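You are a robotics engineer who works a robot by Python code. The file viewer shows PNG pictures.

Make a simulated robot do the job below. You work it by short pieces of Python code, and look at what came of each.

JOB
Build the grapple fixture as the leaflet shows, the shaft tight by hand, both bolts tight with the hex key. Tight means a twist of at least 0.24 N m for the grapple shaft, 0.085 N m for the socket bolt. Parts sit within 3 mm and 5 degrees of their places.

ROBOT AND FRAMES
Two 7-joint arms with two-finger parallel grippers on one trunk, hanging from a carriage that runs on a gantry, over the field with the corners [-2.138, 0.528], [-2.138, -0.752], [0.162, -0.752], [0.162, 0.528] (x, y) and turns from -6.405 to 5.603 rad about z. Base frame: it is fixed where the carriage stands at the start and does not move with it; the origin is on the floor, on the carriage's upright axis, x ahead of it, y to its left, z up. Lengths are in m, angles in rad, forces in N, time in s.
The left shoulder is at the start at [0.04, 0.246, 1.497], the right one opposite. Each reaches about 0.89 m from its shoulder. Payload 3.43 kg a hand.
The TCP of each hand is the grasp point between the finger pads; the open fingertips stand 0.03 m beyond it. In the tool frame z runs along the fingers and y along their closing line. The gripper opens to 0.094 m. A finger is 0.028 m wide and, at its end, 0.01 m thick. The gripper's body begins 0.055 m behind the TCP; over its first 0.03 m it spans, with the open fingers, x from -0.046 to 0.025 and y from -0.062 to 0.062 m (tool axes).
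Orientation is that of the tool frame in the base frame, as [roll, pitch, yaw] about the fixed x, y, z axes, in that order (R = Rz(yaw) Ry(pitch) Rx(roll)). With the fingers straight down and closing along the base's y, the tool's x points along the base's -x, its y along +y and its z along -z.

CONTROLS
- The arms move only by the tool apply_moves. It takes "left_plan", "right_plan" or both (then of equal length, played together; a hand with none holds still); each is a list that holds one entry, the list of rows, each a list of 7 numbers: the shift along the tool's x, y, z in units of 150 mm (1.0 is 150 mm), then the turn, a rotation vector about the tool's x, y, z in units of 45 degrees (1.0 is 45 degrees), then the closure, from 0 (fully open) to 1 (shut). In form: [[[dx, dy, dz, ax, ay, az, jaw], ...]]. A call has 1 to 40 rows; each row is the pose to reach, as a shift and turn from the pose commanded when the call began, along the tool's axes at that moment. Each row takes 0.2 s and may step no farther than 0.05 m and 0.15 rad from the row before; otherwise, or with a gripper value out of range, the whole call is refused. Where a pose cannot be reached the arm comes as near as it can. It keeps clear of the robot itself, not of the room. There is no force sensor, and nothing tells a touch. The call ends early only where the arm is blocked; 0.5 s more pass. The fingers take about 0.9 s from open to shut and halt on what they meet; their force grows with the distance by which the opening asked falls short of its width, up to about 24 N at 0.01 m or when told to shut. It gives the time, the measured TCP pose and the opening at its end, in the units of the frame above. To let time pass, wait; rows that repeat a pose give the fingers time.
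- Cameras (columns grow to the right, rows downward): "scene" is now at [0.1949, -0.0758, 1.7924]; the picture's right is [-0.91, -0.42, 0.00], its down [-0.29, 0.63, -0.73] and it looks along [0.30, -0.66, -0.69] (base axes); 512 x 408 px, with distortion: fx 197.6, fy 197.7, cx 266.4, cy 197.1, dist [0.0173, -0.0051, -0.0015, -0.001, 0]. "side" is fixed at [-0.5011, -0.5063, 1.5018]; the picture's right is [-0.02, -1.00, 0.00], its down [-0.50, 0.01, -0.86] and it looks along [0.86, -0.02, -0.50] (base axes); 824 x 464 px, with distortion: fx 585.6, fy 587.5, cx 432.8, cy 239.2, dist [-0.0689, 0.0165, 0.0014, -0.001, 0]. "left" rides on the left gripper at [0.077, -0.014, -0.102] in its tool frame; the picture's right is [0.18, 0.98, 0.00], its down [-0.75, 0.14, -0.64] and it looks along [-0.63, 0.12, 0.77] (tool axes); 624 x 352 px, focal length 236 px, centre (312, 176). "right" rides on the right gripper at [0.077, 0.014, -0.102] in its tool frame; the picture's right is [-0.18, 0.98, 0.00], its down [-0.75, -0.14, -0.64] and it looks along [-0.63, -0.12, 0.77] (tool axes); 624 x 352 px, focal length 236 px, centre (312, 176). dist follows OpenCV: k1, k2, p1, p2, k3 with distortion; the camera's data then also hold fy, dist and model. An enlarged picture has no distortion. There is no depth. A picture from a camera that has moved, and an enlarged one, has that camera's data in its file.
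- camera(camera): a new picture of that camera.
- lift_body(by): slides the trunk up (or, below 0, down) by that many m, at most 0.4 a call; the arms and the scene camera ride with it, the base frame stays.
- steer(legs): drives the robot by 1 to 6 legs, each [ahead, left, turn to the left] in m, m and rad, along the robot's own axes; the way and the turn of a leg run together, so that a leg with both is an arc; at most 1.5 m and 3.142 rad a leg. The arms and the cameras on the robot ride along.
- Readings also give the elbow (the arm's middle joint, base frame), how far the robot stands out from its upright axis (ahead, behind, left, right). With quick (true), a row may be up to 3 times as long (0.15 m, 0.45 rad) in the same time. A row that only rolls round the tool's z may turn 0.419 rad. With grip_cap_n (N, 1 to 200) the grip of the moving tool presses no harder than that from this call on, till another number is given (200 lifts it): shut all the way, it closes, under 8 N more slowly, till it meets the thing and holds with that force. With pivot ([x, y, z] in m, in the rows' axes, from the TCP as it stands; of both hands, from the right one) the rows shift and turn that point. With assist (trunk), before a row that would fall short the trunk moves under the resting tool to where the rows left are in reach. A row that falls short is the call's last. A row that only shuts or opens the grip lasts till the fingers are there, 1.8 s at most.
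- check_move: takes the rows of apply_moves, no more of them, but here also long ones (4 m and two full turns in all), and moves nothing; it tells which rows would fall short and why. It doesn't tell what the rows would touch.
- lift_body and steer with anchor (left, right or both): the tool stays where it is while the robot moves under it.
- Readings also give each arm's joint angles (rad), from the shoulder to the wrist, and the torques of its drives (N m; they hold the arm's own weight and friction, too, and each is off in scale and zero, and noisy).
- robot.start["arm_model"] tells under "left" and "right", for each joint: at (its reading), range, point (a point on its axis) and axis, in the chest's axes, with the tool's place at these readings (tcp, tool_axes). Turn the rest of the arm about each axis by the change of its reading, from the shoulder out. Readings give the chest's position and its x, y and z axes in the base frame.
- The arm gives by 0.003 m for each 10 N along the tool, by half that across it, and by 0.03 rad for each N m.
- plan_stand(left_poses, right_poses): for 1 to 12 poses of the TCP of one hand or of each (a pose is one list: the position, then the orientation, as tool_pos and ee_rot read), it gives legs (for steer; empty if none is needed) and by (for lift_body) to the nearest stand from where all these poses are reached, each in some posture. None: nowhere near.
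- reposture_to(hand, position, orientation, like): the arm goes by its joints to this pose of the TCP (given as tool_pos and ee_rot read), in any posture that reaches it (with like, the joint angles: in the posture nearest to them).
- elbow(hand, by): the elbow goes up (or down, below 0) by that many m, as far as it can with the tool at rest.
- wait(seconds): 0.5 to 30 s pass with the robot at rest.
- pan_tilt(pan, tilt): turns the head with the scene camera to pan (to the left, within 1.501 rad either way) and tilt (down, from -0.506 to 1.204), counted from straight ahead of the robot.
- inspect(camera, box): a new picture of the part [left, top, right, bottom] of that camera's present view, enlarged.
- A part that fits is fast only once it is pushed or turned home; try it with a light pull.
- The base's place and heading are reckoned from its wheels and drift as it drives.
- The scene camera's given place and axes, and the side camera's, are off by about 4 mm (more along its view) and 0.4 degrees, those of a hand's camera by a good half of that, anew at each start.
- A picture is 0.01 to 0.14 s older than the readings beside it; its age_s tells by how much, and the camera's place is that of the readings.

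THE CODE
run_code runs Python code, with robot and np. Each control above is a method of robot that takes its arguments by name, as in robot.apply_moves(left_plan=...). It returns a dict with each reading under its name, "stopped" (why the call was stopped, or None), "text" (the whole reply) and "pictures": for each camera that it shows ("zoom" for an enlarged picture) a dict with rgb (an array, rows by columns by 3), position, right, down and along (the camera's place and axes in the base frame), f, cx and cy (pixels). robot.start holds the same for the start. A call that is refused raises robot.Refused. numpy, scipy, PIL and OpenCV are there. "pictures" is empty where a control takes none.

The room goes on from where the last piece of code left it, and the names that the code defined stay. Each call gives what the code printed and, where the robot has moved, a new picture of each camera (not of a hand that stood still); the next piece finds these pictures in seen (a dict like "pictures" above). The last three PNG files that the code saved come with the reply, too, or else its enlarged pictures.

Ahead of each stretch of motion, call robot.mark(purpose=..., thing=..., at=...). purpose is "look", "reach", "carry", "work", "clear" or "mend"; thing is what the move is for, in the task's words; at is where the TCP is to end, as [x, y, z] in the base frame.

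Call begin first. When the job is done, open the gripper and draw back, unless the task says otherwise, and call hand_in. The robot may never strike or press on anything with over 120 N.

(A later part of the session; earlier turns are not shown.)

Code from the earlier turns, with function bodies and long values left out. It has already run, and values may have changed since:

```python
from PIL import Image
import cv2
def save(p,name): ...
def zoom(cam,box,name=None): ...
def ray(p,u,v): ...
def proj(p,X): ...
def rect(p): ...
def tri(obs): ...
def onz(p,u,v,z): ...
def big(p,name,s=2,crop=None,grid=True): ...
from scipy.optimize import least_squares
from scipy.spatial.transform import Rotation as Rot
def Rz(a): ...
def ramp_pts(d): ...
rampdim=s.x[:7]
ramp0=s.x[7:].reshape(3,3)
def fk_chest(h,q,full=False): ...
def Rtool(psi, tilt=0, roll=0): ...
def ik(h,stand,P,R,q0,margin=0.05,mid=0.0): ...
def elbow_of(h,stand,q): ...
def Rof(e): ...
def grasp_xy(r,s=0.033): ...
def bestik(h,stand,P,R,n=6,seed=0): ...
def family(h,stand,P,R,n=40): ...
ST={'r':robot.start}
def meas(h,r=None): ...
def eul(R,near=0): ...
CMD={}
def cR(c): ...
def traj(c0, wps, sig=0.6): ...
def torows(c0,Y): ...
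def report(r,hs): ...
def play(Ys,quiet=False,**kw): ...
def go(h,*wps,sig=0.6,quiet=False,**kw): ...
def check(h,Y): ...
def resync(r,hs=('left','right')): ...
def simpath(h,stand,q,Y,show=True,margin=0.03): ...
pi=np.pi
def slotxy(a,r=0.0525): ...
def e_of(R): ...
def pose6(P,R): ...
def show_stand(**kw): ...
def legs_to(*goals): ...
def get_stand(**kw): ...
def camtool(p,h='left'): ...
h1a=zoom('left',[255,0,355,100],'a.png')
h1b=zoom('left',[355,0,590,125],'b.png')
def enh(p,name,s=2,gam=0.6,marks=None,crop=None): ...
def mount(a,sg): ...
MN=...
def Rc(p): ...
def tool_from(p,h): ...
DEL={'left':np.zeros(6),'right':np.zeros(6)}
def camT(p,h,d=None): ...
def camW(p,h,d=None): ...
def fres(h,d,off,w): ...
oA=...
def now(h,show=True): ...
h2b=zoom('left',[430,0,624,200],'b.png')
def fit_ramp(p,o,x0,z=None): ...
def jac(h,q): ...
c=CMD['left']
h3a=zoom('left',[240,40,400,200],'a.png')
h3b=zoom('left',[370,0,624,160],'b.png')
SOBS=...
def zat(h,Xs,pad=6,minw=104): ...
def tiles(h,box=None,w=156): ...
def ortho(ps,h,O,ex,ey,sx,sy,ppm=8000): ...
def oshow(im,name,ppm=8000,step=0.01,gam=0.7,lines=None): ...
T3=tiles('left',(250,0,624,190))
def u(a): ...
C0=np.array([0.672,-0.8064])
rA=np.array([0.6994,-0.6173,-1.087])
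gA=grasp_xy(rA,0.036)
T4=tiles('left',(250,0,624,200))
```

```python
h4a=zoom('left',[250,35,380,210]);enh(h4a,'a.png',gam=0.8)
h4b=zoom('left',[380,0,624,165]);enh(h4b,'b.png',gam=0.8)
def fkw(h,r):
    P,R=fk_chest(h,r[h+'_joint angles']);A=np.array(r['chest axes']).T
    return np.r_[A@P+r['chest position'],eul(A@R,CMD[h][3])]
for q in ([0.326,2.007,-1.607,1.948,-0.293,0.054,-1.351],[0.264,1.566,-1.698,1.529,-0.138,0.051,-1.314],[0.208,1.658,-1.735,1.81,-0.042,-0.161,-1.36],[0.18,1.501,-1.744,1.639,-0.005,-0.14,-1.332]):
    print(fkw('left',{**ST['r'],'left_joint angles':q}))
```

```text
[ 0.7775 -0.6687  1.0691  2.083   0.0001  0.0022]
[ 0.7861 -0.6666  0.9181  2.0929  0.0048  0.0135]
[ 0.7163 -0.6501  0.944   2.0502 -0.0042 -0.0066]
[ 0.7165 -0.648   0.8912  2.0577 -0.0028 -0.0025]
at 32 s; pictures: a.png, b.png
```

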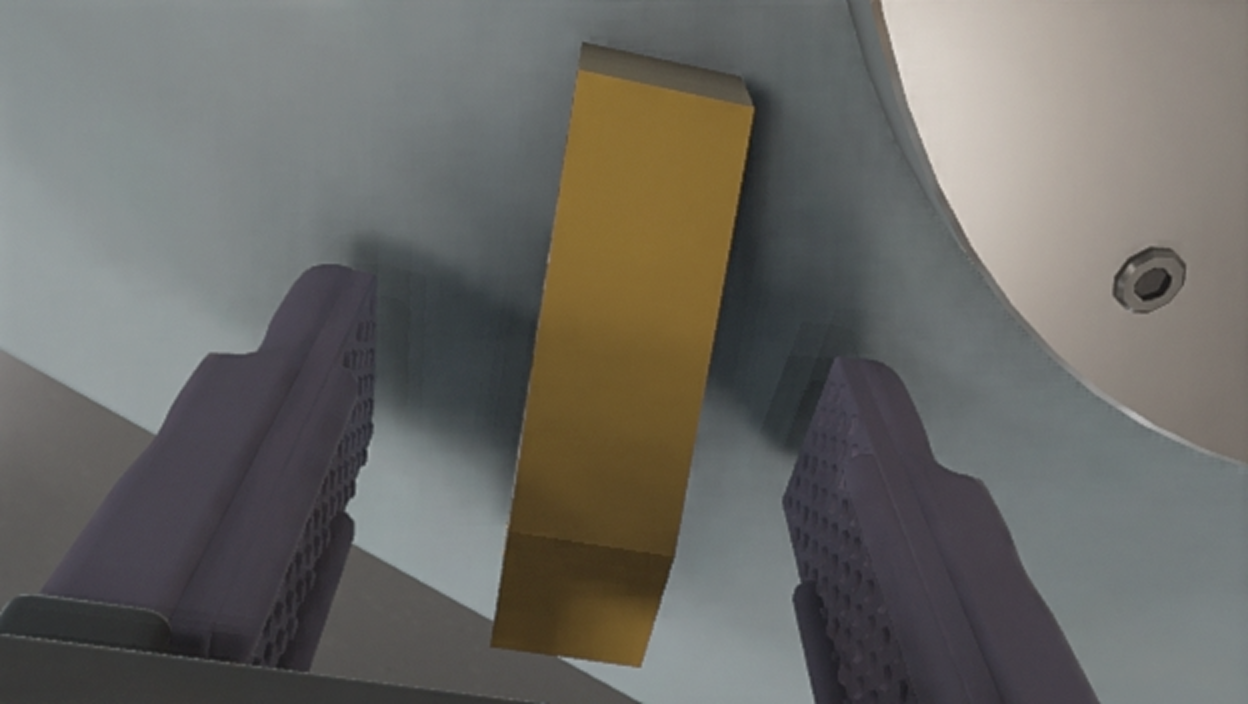

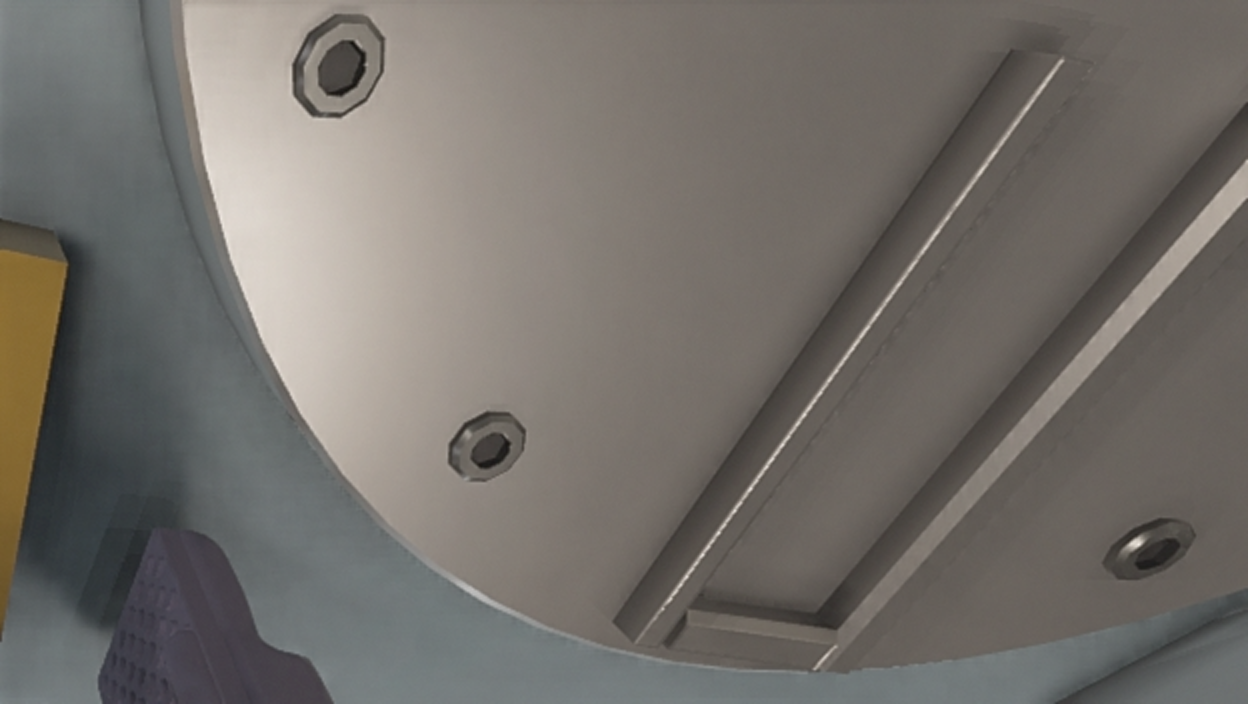

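```python
SOBS.append((h4b,{60:(342/2,68/2),90:(490/2,451/2),150:(1158/2,553/2)}))
oA3={'top0L':(241,238),'top0R':(304,248),'top1L':(249,183),'top1R':(316,193),'tail1R':(347,7)}
oA4={k:(a/2,b/2) for k,(a,b) in {'top0L':(491,647),'top0R':(641,667),'top1L':(508,531),'top1R':(675,556),'tail1L':(578,70),'tail1R':(754,107),'tail0L':(583,43),'tail0R':(742,76)}.items()}
ROBS=[(h1a,oA,0),(h3a,oA3,1),(h4a,oA4,1)]
def ba(x,noise=0.0002):
    d=x[:6];r=list(fres('left',d,x[6],x[7]))+list(d[:3]/0.002)+list(d[3:]/0.004)+[(x[6]-.001)/.002,(x[7]-.028)/.001]
    dim=x[8:15];P=ramp_pts(dim);r+=list((dim-rampdim)/0.0005);zt=x[15];cx,cy,ca,cr,cz=x[22:27]
    for p,o,i in ROBS:
        c=camW(p,'left',d);px,py,a=x[16+3*i:19+3*i]
        for k,uv in o.items(): r+=list((proj(c,Rz(a)@P[k]+[px,py,zt])-uv)/0.7)
    for p,o in SOBS:
        c=camW(p,'left',d)
        for k,uv in o.items(): r+=list((proj(c,np.array([cx,cy,cz])+cr*u(ca+np.radians(k)))-uv)/0.7)
    return np.array(r)
x0=np.r_[DEL['left'],.001,.028,rampdim,.852,.7671,-.6324,-1.048,rA,.674,-.805,0,.094,.872]
s=least_squares(ba,x0,x_scale=1e-3);print(s.x[:8]*1000,s.x[8:15]*1000,s.x[15:]);print(s.fun.round(1));print(np.sqrt(np.diag(np.linalg.inv(s.jac.T@s.jac)))*1000)
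```

```text
[-2.5179  2.4816  2.0262 -0.6565 -3.3672 -3.8157  0.891  27.6352] [81.3697 21.8874 12.4141  9.891  45.3393 33.5666 15.5093] [ 0.8505  0.7665 -0.6317 -1.0456  0.699  -0.616  -1.0827  0.6735 -0.8054  0.0025  0.0944  0.8721]
[ 0.5  0.1  0.6  0.8 -0.5  0.3  0.1 -1.2 -0.2 -1.   0.1  0.6 -0.8  0.4 -1.3  1.2  1.  -0.2 -0.8 -1.  -0.1 -0.4  0.2  0.1 -0.4  0.  -0.4  0.1 -0.3
 -0.1  0.2 -0.8 -0.1  1.  -0.2  0.8  0.7 -0.2 -0.8  0.   0.5 -0.7 -0.6 -0.1  0.5 -1.8 -0.1 -1.9 -0.6 -2.5 -0.9 -1.2  0.9 -3.6  2.5  1.3 -0.   2.
  0.3  1.9 -0.   1.8  0.1  1.  -0.3  0.8 -0.4 -0.1 -1.   0.2 -0.2  2.4 -0.3  0.8  0.1  1.1 -0.5  1.3  0.1  0.9 -0.6  0.5  0.9  1.3  1.1  0.5  0.2
  1.1  0.1 -1.5 -1.2 -4.3  2.2 -3.6  1.6 -2.1 -0.6  1.3 -0.4  0.9 -0.8  1.1 -1.2 -0.2 -0.4]
[0.3969 0.1635 0.6761 0.7694 0.7365 1.0641 0.2121 0.1875 0.3138 0.1086 0.3085 0.5    0.4524 0.2996 0.3809 0.9335 0.3279 0.4437 2.6381 0.3106 0.4502
 2.1519 0.3344 0.4003 1.1663 0.1808 0.7124]
at 32 s; pictures: none, as the robot has not moved
```

```python
DEL['left']=s.x[:6].copy();rampdim=s.x[8:15].copy();ZT=0.850;C0=s.x[22:24].copy();A0=0.0025;ZP=0.870
def grip(h,g,n=1,**kw):
    c=CMD[h].copy();c[6]=g;return play({h:np.array([c]*n)},**kw)
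robot.mark(purpose="reach",thing="first ramp",at=[*map(float,CMD['left'][:3])])
grip('left',0.0)
aS=A0-2*pi/3;S=slotxy(aS,0.0525);c=CMD['left'].copy()
robot.mark(purpose="carry",thing="first ramp",at=[*map(float,S),0.912])
go('left',([c[0],c[1],0.93,c[3],0,0,0],0.015),([c[0]-.01,c[1]-.03,0.99,c[3]-.15,0,0,0],0.025),([*S,0.985,pi+aS,0,0,0],0.03),([*S,0.935,pi+aS,0,0,0],0.011))
now('left')
T5=tiles('left',(130,0,500,215))
h5a=zoom('left',[200,0,440,210]);enh(h5a,'a.png',gam=0.8)
```

```text
left P [ 0.7155 -0.6481  0.891 ] eul [ 2.0576 -0.002  -0.0036] err mm [-1.6  0.1 -3. ] gap 0.0257
   q [0.18, 1.501, -1.744, 1.639, -0.005, -0.14, -1.332] tq [-0.35, 18.15, 0.42, 0.95, -0.09, 0.02, 0.12] elbow [0.7328, -0.6394, 1.4431]
   t 33.1 chest [0.1592, -0.7481, 1.4977] stopped None
left P [ 0.6452 -0.8519  0.9324] eul [ 1.0516 -0.     -0.0026] err mm [-2.1 -1.  -2.6] gap 0.0257
   q [0.422, 1.381, -1.405, 1.85, -0.642, -0.405, -2.103] tq [5.94, 14.08, 6.33, 3.31, 0.09, -0.03, 0.11] elbow [0.7328, -0.6802, 1.4169]
   t 37.3 chest [0.1592, -0.748, 1.4981] stopped None
left cam-TCP [ 0.6462 -0.8525  0.9319] [ 1.0522 -0.0008 -0.0034] minus cmd mm [-1.12 -1.56 -3.11] mrad [ 2.5 -0.8 -3.4]
at 37 s; pictures: scene, left, side, a.png
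```

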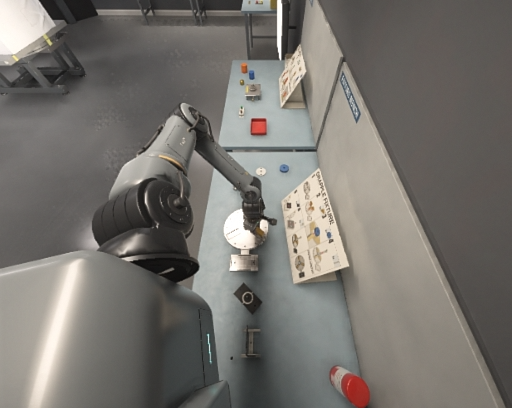

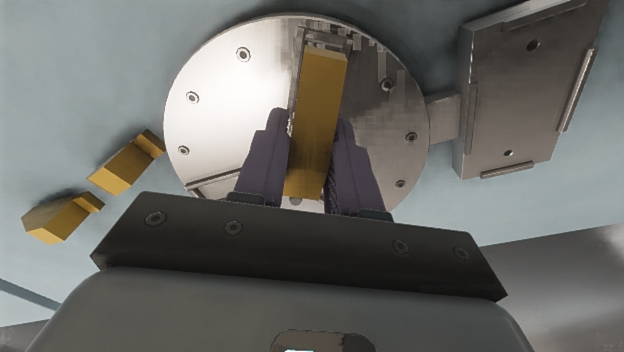

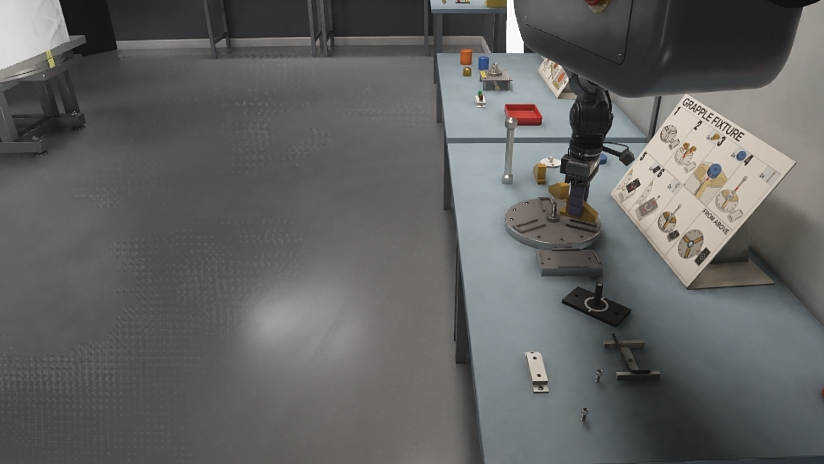

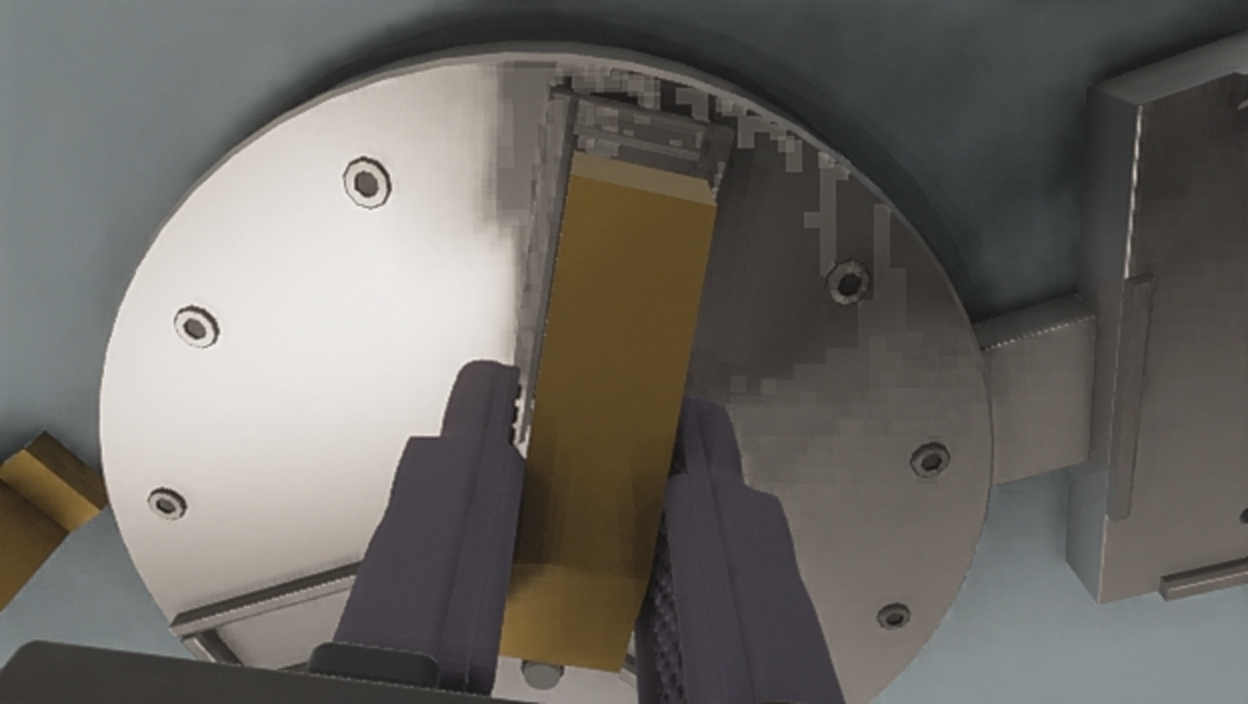

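```python
def half(o): return {k:(a/2,b/2) for k,(a,b) in o.items()}
def fit6(c,P,o,x0,prior=0.01):
    def res(x):
        R=Rz(x[3])@Rot.from_rotvec([x[4],x[5],0]).as_matrix()
        return np.r_[np.concatenate([proj(c,R@P[k]+x[:3])-uv for k,uv in o.items()])/0.5,x[4:6]/prior]
    s=least_squares(res,[*x0,0,0],x_scale=1e-3);return s.x,np.std(s.fun)*0.5
SCR={k:0.0944*u(np.radians(k)) for k in range(0,360,30)}
cw=camW(h5a,'left')
o5=half({'top1R':(646,583),'top0R':(621,672),'tail1L':(569,175),'tail1R':(716,206),'tail0L':(573,152),'tail0R':(709,181)})
s5=half({270:(367,183),300:(196,327),330:(166,503),210:(849,283),180:(931,460),150:(894,616)})
print('ramp',fit6(cw,ramp_pts(rampdim),o5,[.665,-.82,.89,aS],0.005))
print('base',fit6(cw,SCR,s5,[*C0,.872,0],0.002))
P=ramp_pts(rampdim)
print('ramp before closing',fit6(camW(h4a,'left'),P,oA4,[.699,-.616,.85,-1.08],0.002))
SOBS.append((h5a,s5))
oshow(ortho(T5,'left',np.r_[C0,0.875]+0.07*u(aS),u(aS),u(aS+pi/2),0.1,0.06,12000),'a.png',12000)
oshow(ortho(T4,'left',np.r_[C0,0.875]+0.07*u(A0+2.094),u(A0+2.094),u(A0+2.094+pi/2),0.1,0.06,12000),'b.png',12000)
oshow(ortho(T3,'left',np.r_[C0,0.875]+0.07*u(A0+2.094),u(A0+2.094),u(A0+2.094+pi/2),0.1,0.06,12000),'c.png',12000)
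```

```text
ramp (array([ 0.6635, -0.8219,  0.8907, -2.0927, -0.0087, -0.0042]), np.float64(0.6285832874541248))
base (array([ 0.6719, -0.8075,  0.8718,  0.0011, -0.0005, -0.0001]), np.float64(0.15908732083741461))
ramp before closing (array([ 0.6992, -0.6158,  0.8504, -1.0857, -0.001 , -0.0001]), np.float64(0.2520784749168096))
at 37 s; pictures: a.png, b.png, c.png
```

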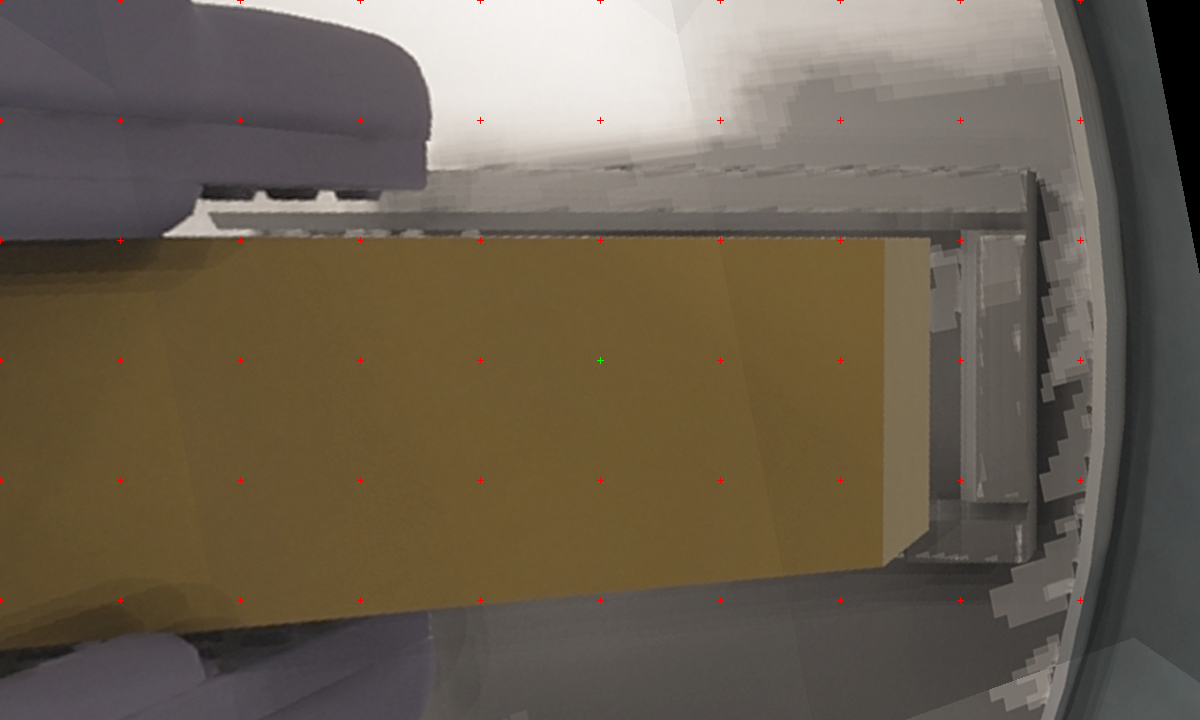

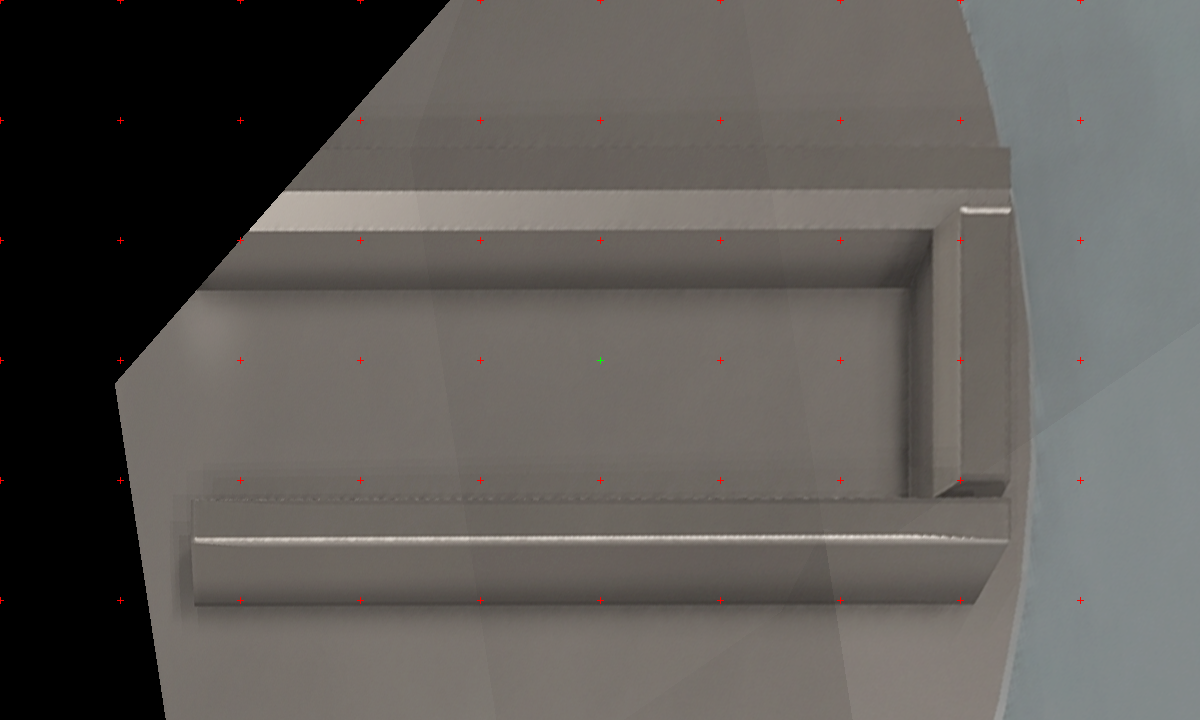

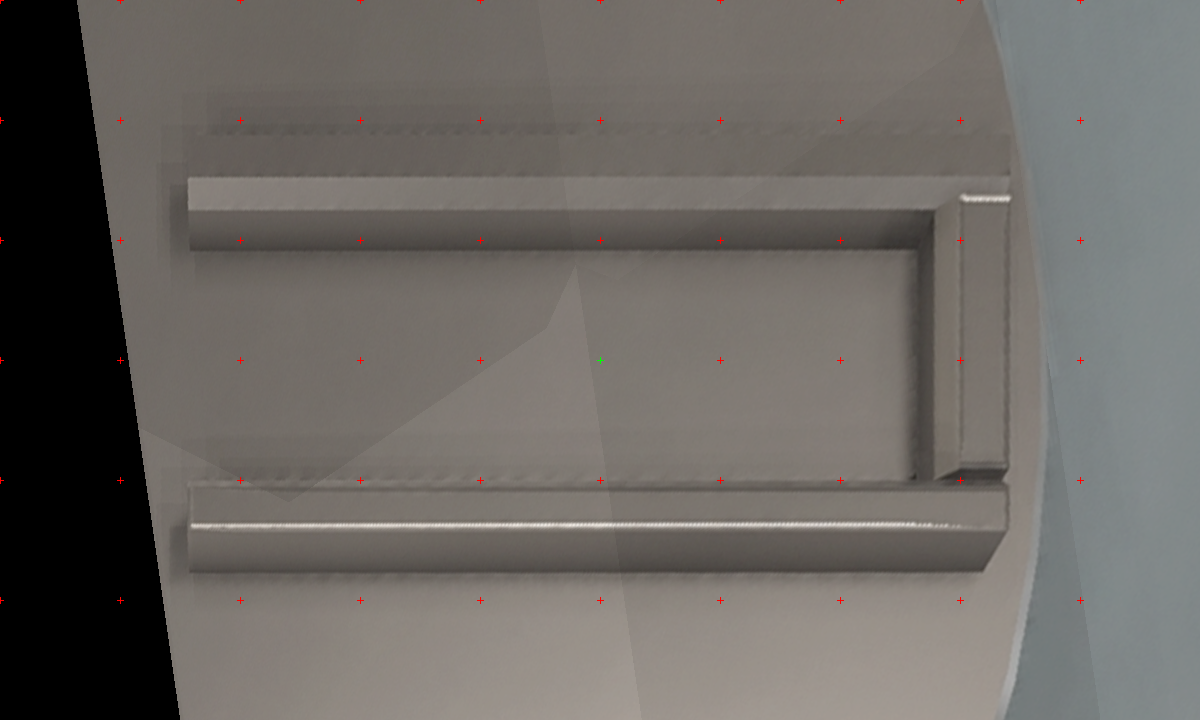

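```python
def rel(h,dx=0,dy=0,dz=0,dpsi=0,dt=0,dr=0,g=None,c=None):
    c=(CMD[h] if c is None else np.array(c)).copy();c[:6]+=[dx,dy,dz,dpsi,dt,dr]
    if g is not None: c[6]=g
    return c
robot.mark(purpose="carry",thing="first ramp",at=[*map(float,S),0.911])
go('left',(rel('left',dz=-0.010),0.003),(rel('left',dz=-0.0215),0.0018))
now('left')
h6a=zoom('left',[180,0,440,210]);enh(h6a,'a.png',gam=0.8)
zoom('side',[545,190,615,235],'b.png')
```

```text
left P [ 0.6474 -0.8514  0.9113] eul [ 1.0516 -0.     -0.0026] err mm [ 0.1 -0.5 -2.2] gap 0.0257
   q [0.403, 1.335, -1.415, 1.785, -0.606, -0.398, -2.131] tq [5.87, 12.62, 4.45, 3.39, 0.05, 0.11, 0.04] elbow [0.7309, -0.6862, 1.4002]
   t 39.8 chest [0.1593, -0.7481, 1.4981] stopped None
left cam-TCP [ 0.647  -0.8522  0.9124] [ 1.0511 -0.0028 -0.0046] minus cmd mm [-0.34 -1.22 -1.08] mrad [ 1.4 -2.8 -4.6]
at 40 s; pictures: scene, left, side, a.png, b.png
```

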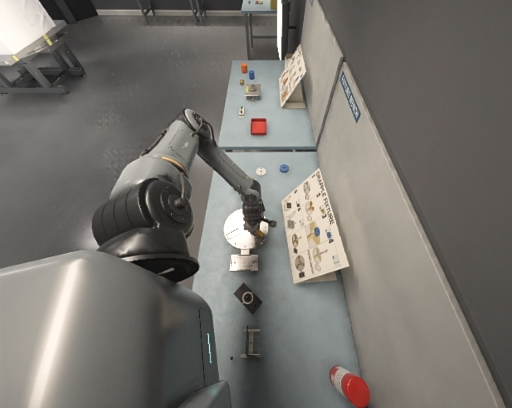

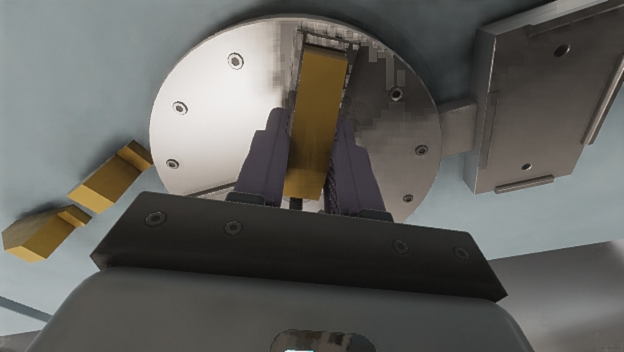

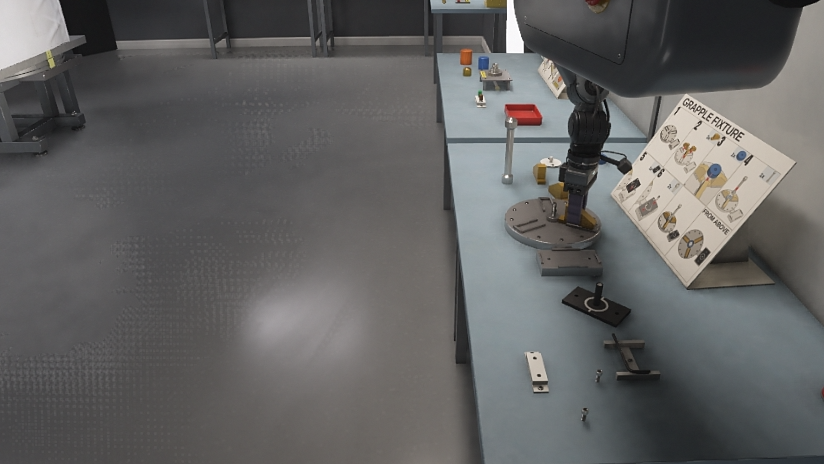

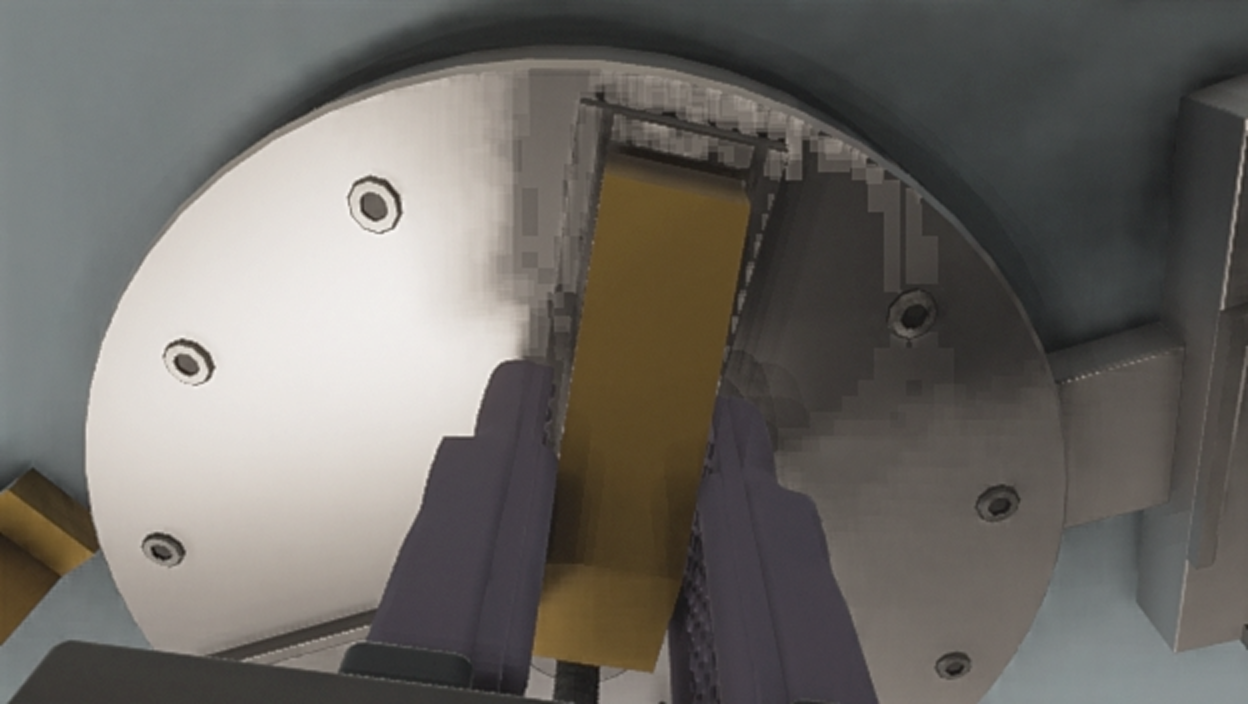

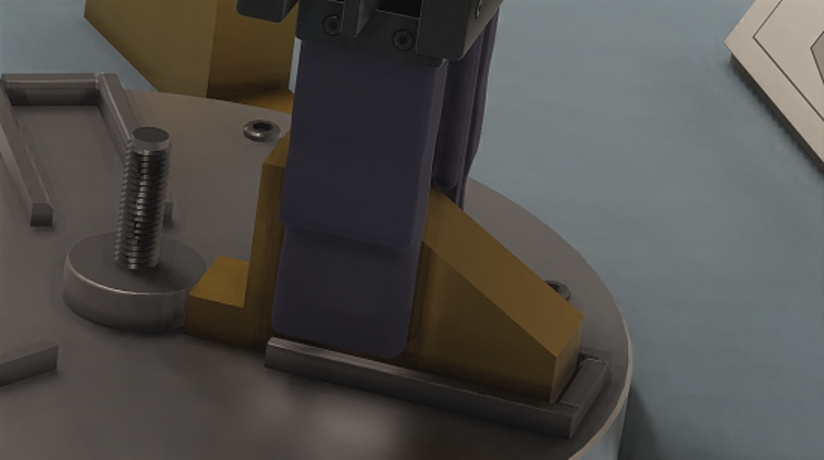

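```python
cw=camW(h6a,'left')
s6=half({270:(374,205),300:(188,362),330:(162,550),210:(913,314),180:(999,504),150:(954,666)})
print('base',fit6(cw,SCR,s6,[*C0,.872,0],0.002));SOBS.append((h6a,s6))
h6b=zoom('left',[0,130,165,270]);enh(h6b,'a.png',gam=0.8)
h6c=zoom('left',[465,0,624,200]);enh(h6c,'b.png',gam=0.8)
```

```text
base (array([ 0.6719, -0.8084,  0.8725,  0.0016, -0.0001, -0.0003]), np.float64(0.13311250992173762))
at 40 s; pictures: a.png, b.png
```

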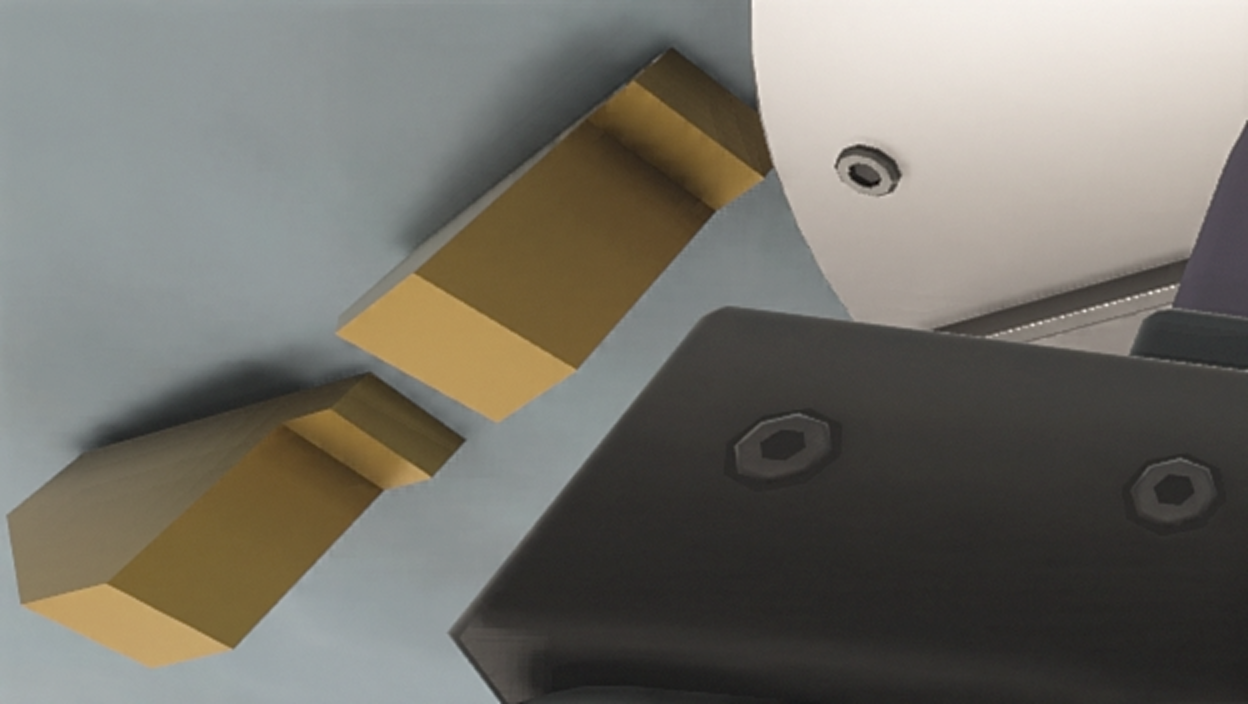

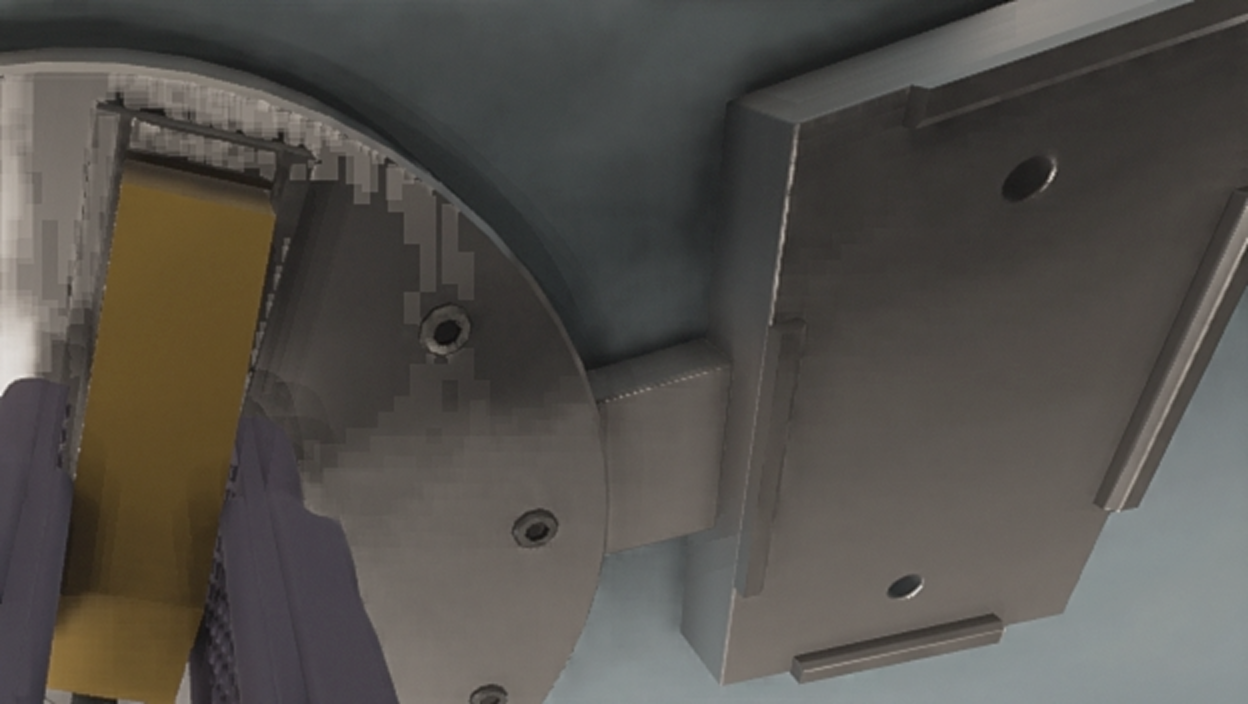

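```python
cw=camW(h6b,'left')
oC6=half({'toe0R':(671,47),'toe1R':(635,80),'inR':(589,117),'top0R':(413,273),'top1R':(336,334),'top1L':(498,422),'top0L':(577,371),'inL':(715,211),'toe1L':(766,178)})
oB6=half({'toe0R':(369,373),'toe0L':(466,439),'toe1L':(431,479),'toe1R':(329,409),'inR':(284,426),'inL':(384,489),'top0R':(106,583),'top0L':(234,650),'top1R':(21,603),'top1L':(153,668),'tail1R':(6,515)})
rC,e=fit_ramp(cw,oC6,ramp0[2]);print(rC,e)
rB,e=fit_ramp(cw,oB6,ramp0[1]);print(rB,e)
gC=grasp_xy(rC,0.036)
c=CMD['left'].copy()
robot.mark(purpose="clear",thing="first ramp",at=[float(c[0]),float(c[1]),0.96])
grip('left',0.05,quiet=True)
robot.mark(purpose="reach",thing="second ramp",at=[*map(float,gC),0.95])
go('left',(rel('left',dz=0.04,g=0.056),0.010),([c[0]+.01,c[1],0.99,c[3]+.15,0,0,0.066],0.02),([*gC,0.985,pi+rC[2]-.2,0,0,.066],0.03,0.14),([gC[0]+.001,gC[1]+.001,0.952,pi+rC[2],0,0,.066],0.012))
now('left')
h7a=zoom('left',[230,0,400,190]);enh(h7a,'a.png',gam=0.8)
zoom('side',[545,190,615,235],'b.png')
```

```text
[ 0.7824 -0.8652  0.2314  0.8525] 0.6783218263847495
[ 0.9004 -0.8256 -0.0151  0.8521] 0.6227876246889081
left P [ 0.8161 -0.8569  0.9521] eul [ 3.3726 -0.006   0.0006] err mm [-2.3 -1.   0.1] gap 0.0658
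   q [0.407, 1.41, -1.22, 1.412, -0.752, -0.035, -0.073] tq [6.43, 17.48, 6.08, 0.53, -0.03, -0.15, 0.09] elbow [0.7369, -0.678, 1.4269]
   t 46.1 chest [0.1592, -0.7481, 1.4981] stopped None
left cam-TCP [ 0.8165 -0.857   0.951 ] [ 3.3717 -0.0043 -0.0004] minus cmd mm [-1.9  -1.05 -1.04] mrad [-1.3 -4.3 -0.4]
at 46 s; pictures: scene, left, side, a.png, b.png
```

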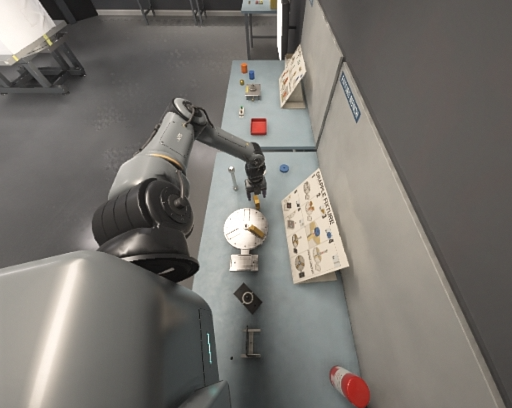

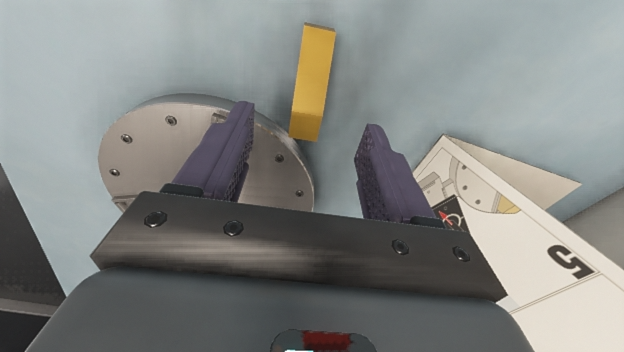

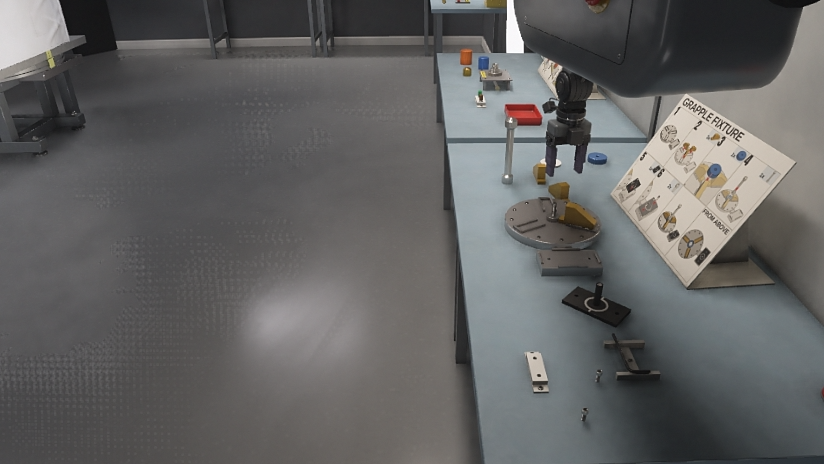

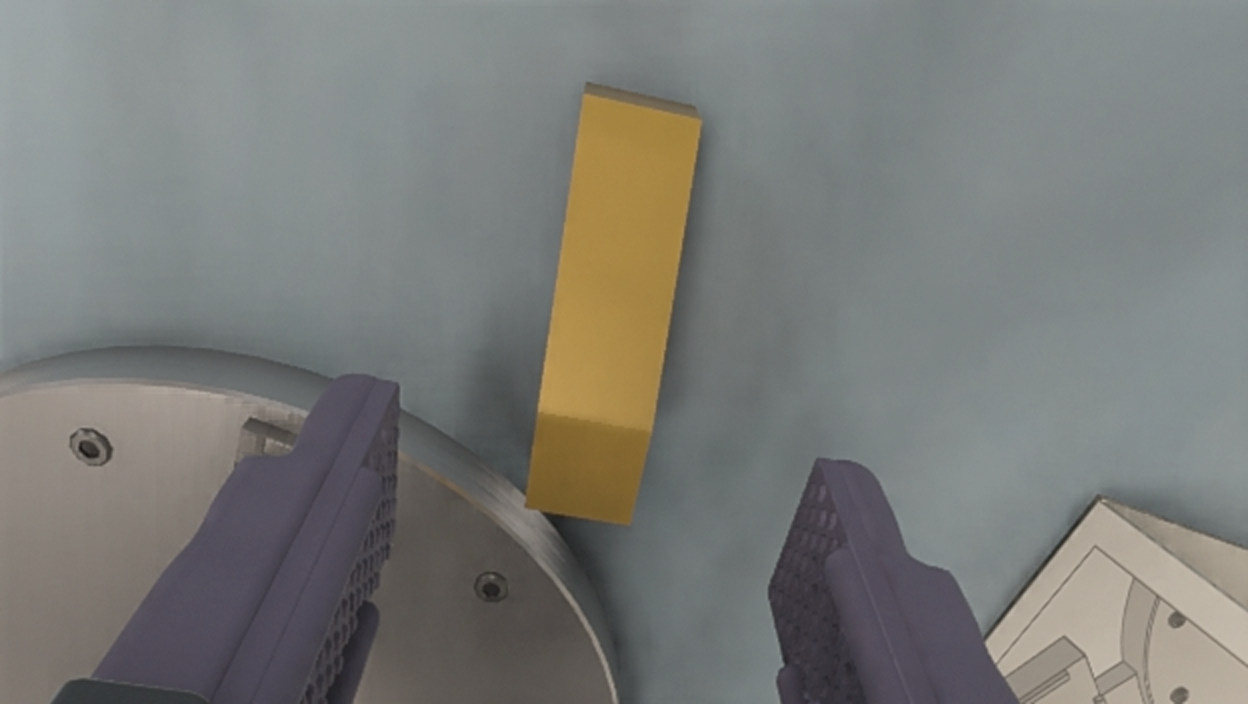

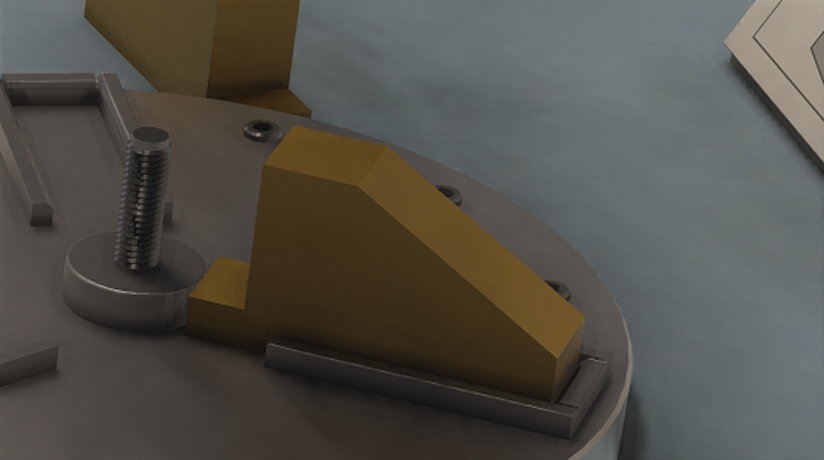

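```python
o7=half({'top0L':(526,508),'top0R':(631,525),'top1L':(537,412),'top1R':(651,432),'tail1L':(583,93),'tail1R':(702,120),'tail0L':(587,82),'tail0R':(696,107)})
rC,e=fit_ramp(camW(h7a,'left'),o7,rC[:3]);print(rC,e)
gC=grasp_xy(rC,0.036)
robot.mark(purpose="reach",thing="second ramp",at=[*map(float,gC),0.893])
go('left',([gC[0]+.0015,gC[1]+.001,0.8945,pi+rC[2],0.003,0,.06],0.009),quiet=True)
tC=now('left')
h8a=zoom('left',[250,35,380,210]);enh(h8a,'b.png',gam=0.8)
grip('left',0.0)
aS=A0+2*pi/3;S=slotxy(aS,0.0525)+[0.0005,0.0];c=CMD['left'].copy()
robot.mark(purpose="carry",thing="second ramp",at=[*map(float,S),0.912])
go('left',([c[0],c[1],0.93,c[3],0,0,0],0.012),([c[0]-.015,c[1]+.01,0.995,c[3]+.15,0,0,0],0.022),([*S,0.99,pi+aS-.1,0,0,0],0.03,0.14),([*S,0.934,pi+aS,0.002,0,0],0.009))
now('left')
T9=tiles('left',(230,0,400,215))
h9a=zoom('left',[200,0,440,210]);enh(h9a,'a.png',gam=0.8)
```

```text
[ 0.785  -0.8633  0.2342  0.8506] 0.37829648809479655
left cam-TCP [ 0.8214 -0.8556  0.8935] [ 3.373  -0.0023  0.0003] minus cmd mm [-0.16 -1.71 -0.97] mrad [-2.8 -5.3  0.3]
left P [ 0.8204 -0.856   0.893 ] eul [ 3.3726 -0.004   0.0006] err mm [-1.2 -2.1 -1.5] gap 0.0261
   q [0.435, 1.264, -1.318, 1.201, -0.672, 0.007, -0.133] tq [8.64, 16.3, 5.35, -0.18, -0.1, -0.11, 0.09] elbow [0.7264, -0.704, 1.383]
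   t 49.5 chest [0.1592, -0.7481, 1.4976] stopped None
left P [ 0.646  -0.762   0.9322] eul [5.2396 0.007  0.0056] err mm [-1.6 -2.  -1.8] gap 0.0261
   q [0.227, 1.518, -1.471, 1.936, -0.349, -0.403, 1.97] tq [2.45, 15.11, 3.21, 2.8, 0.03, 0.19, -0.01] elbow [0.7352, -0.6507, 1.4524]
   t 55.1 chest [0.1592, -0.7481, 1.4976] stopped None
left cam-TCP [ 0.6466 -0.7602  0.9327] [5.2391 0.0051 0.0021] minus cmd mm [-1.02 -0.18 -1.28] mrad [0.6 3.1 2.1]
at 55 s; pictures: scene, left, side, b.png, a.png
```

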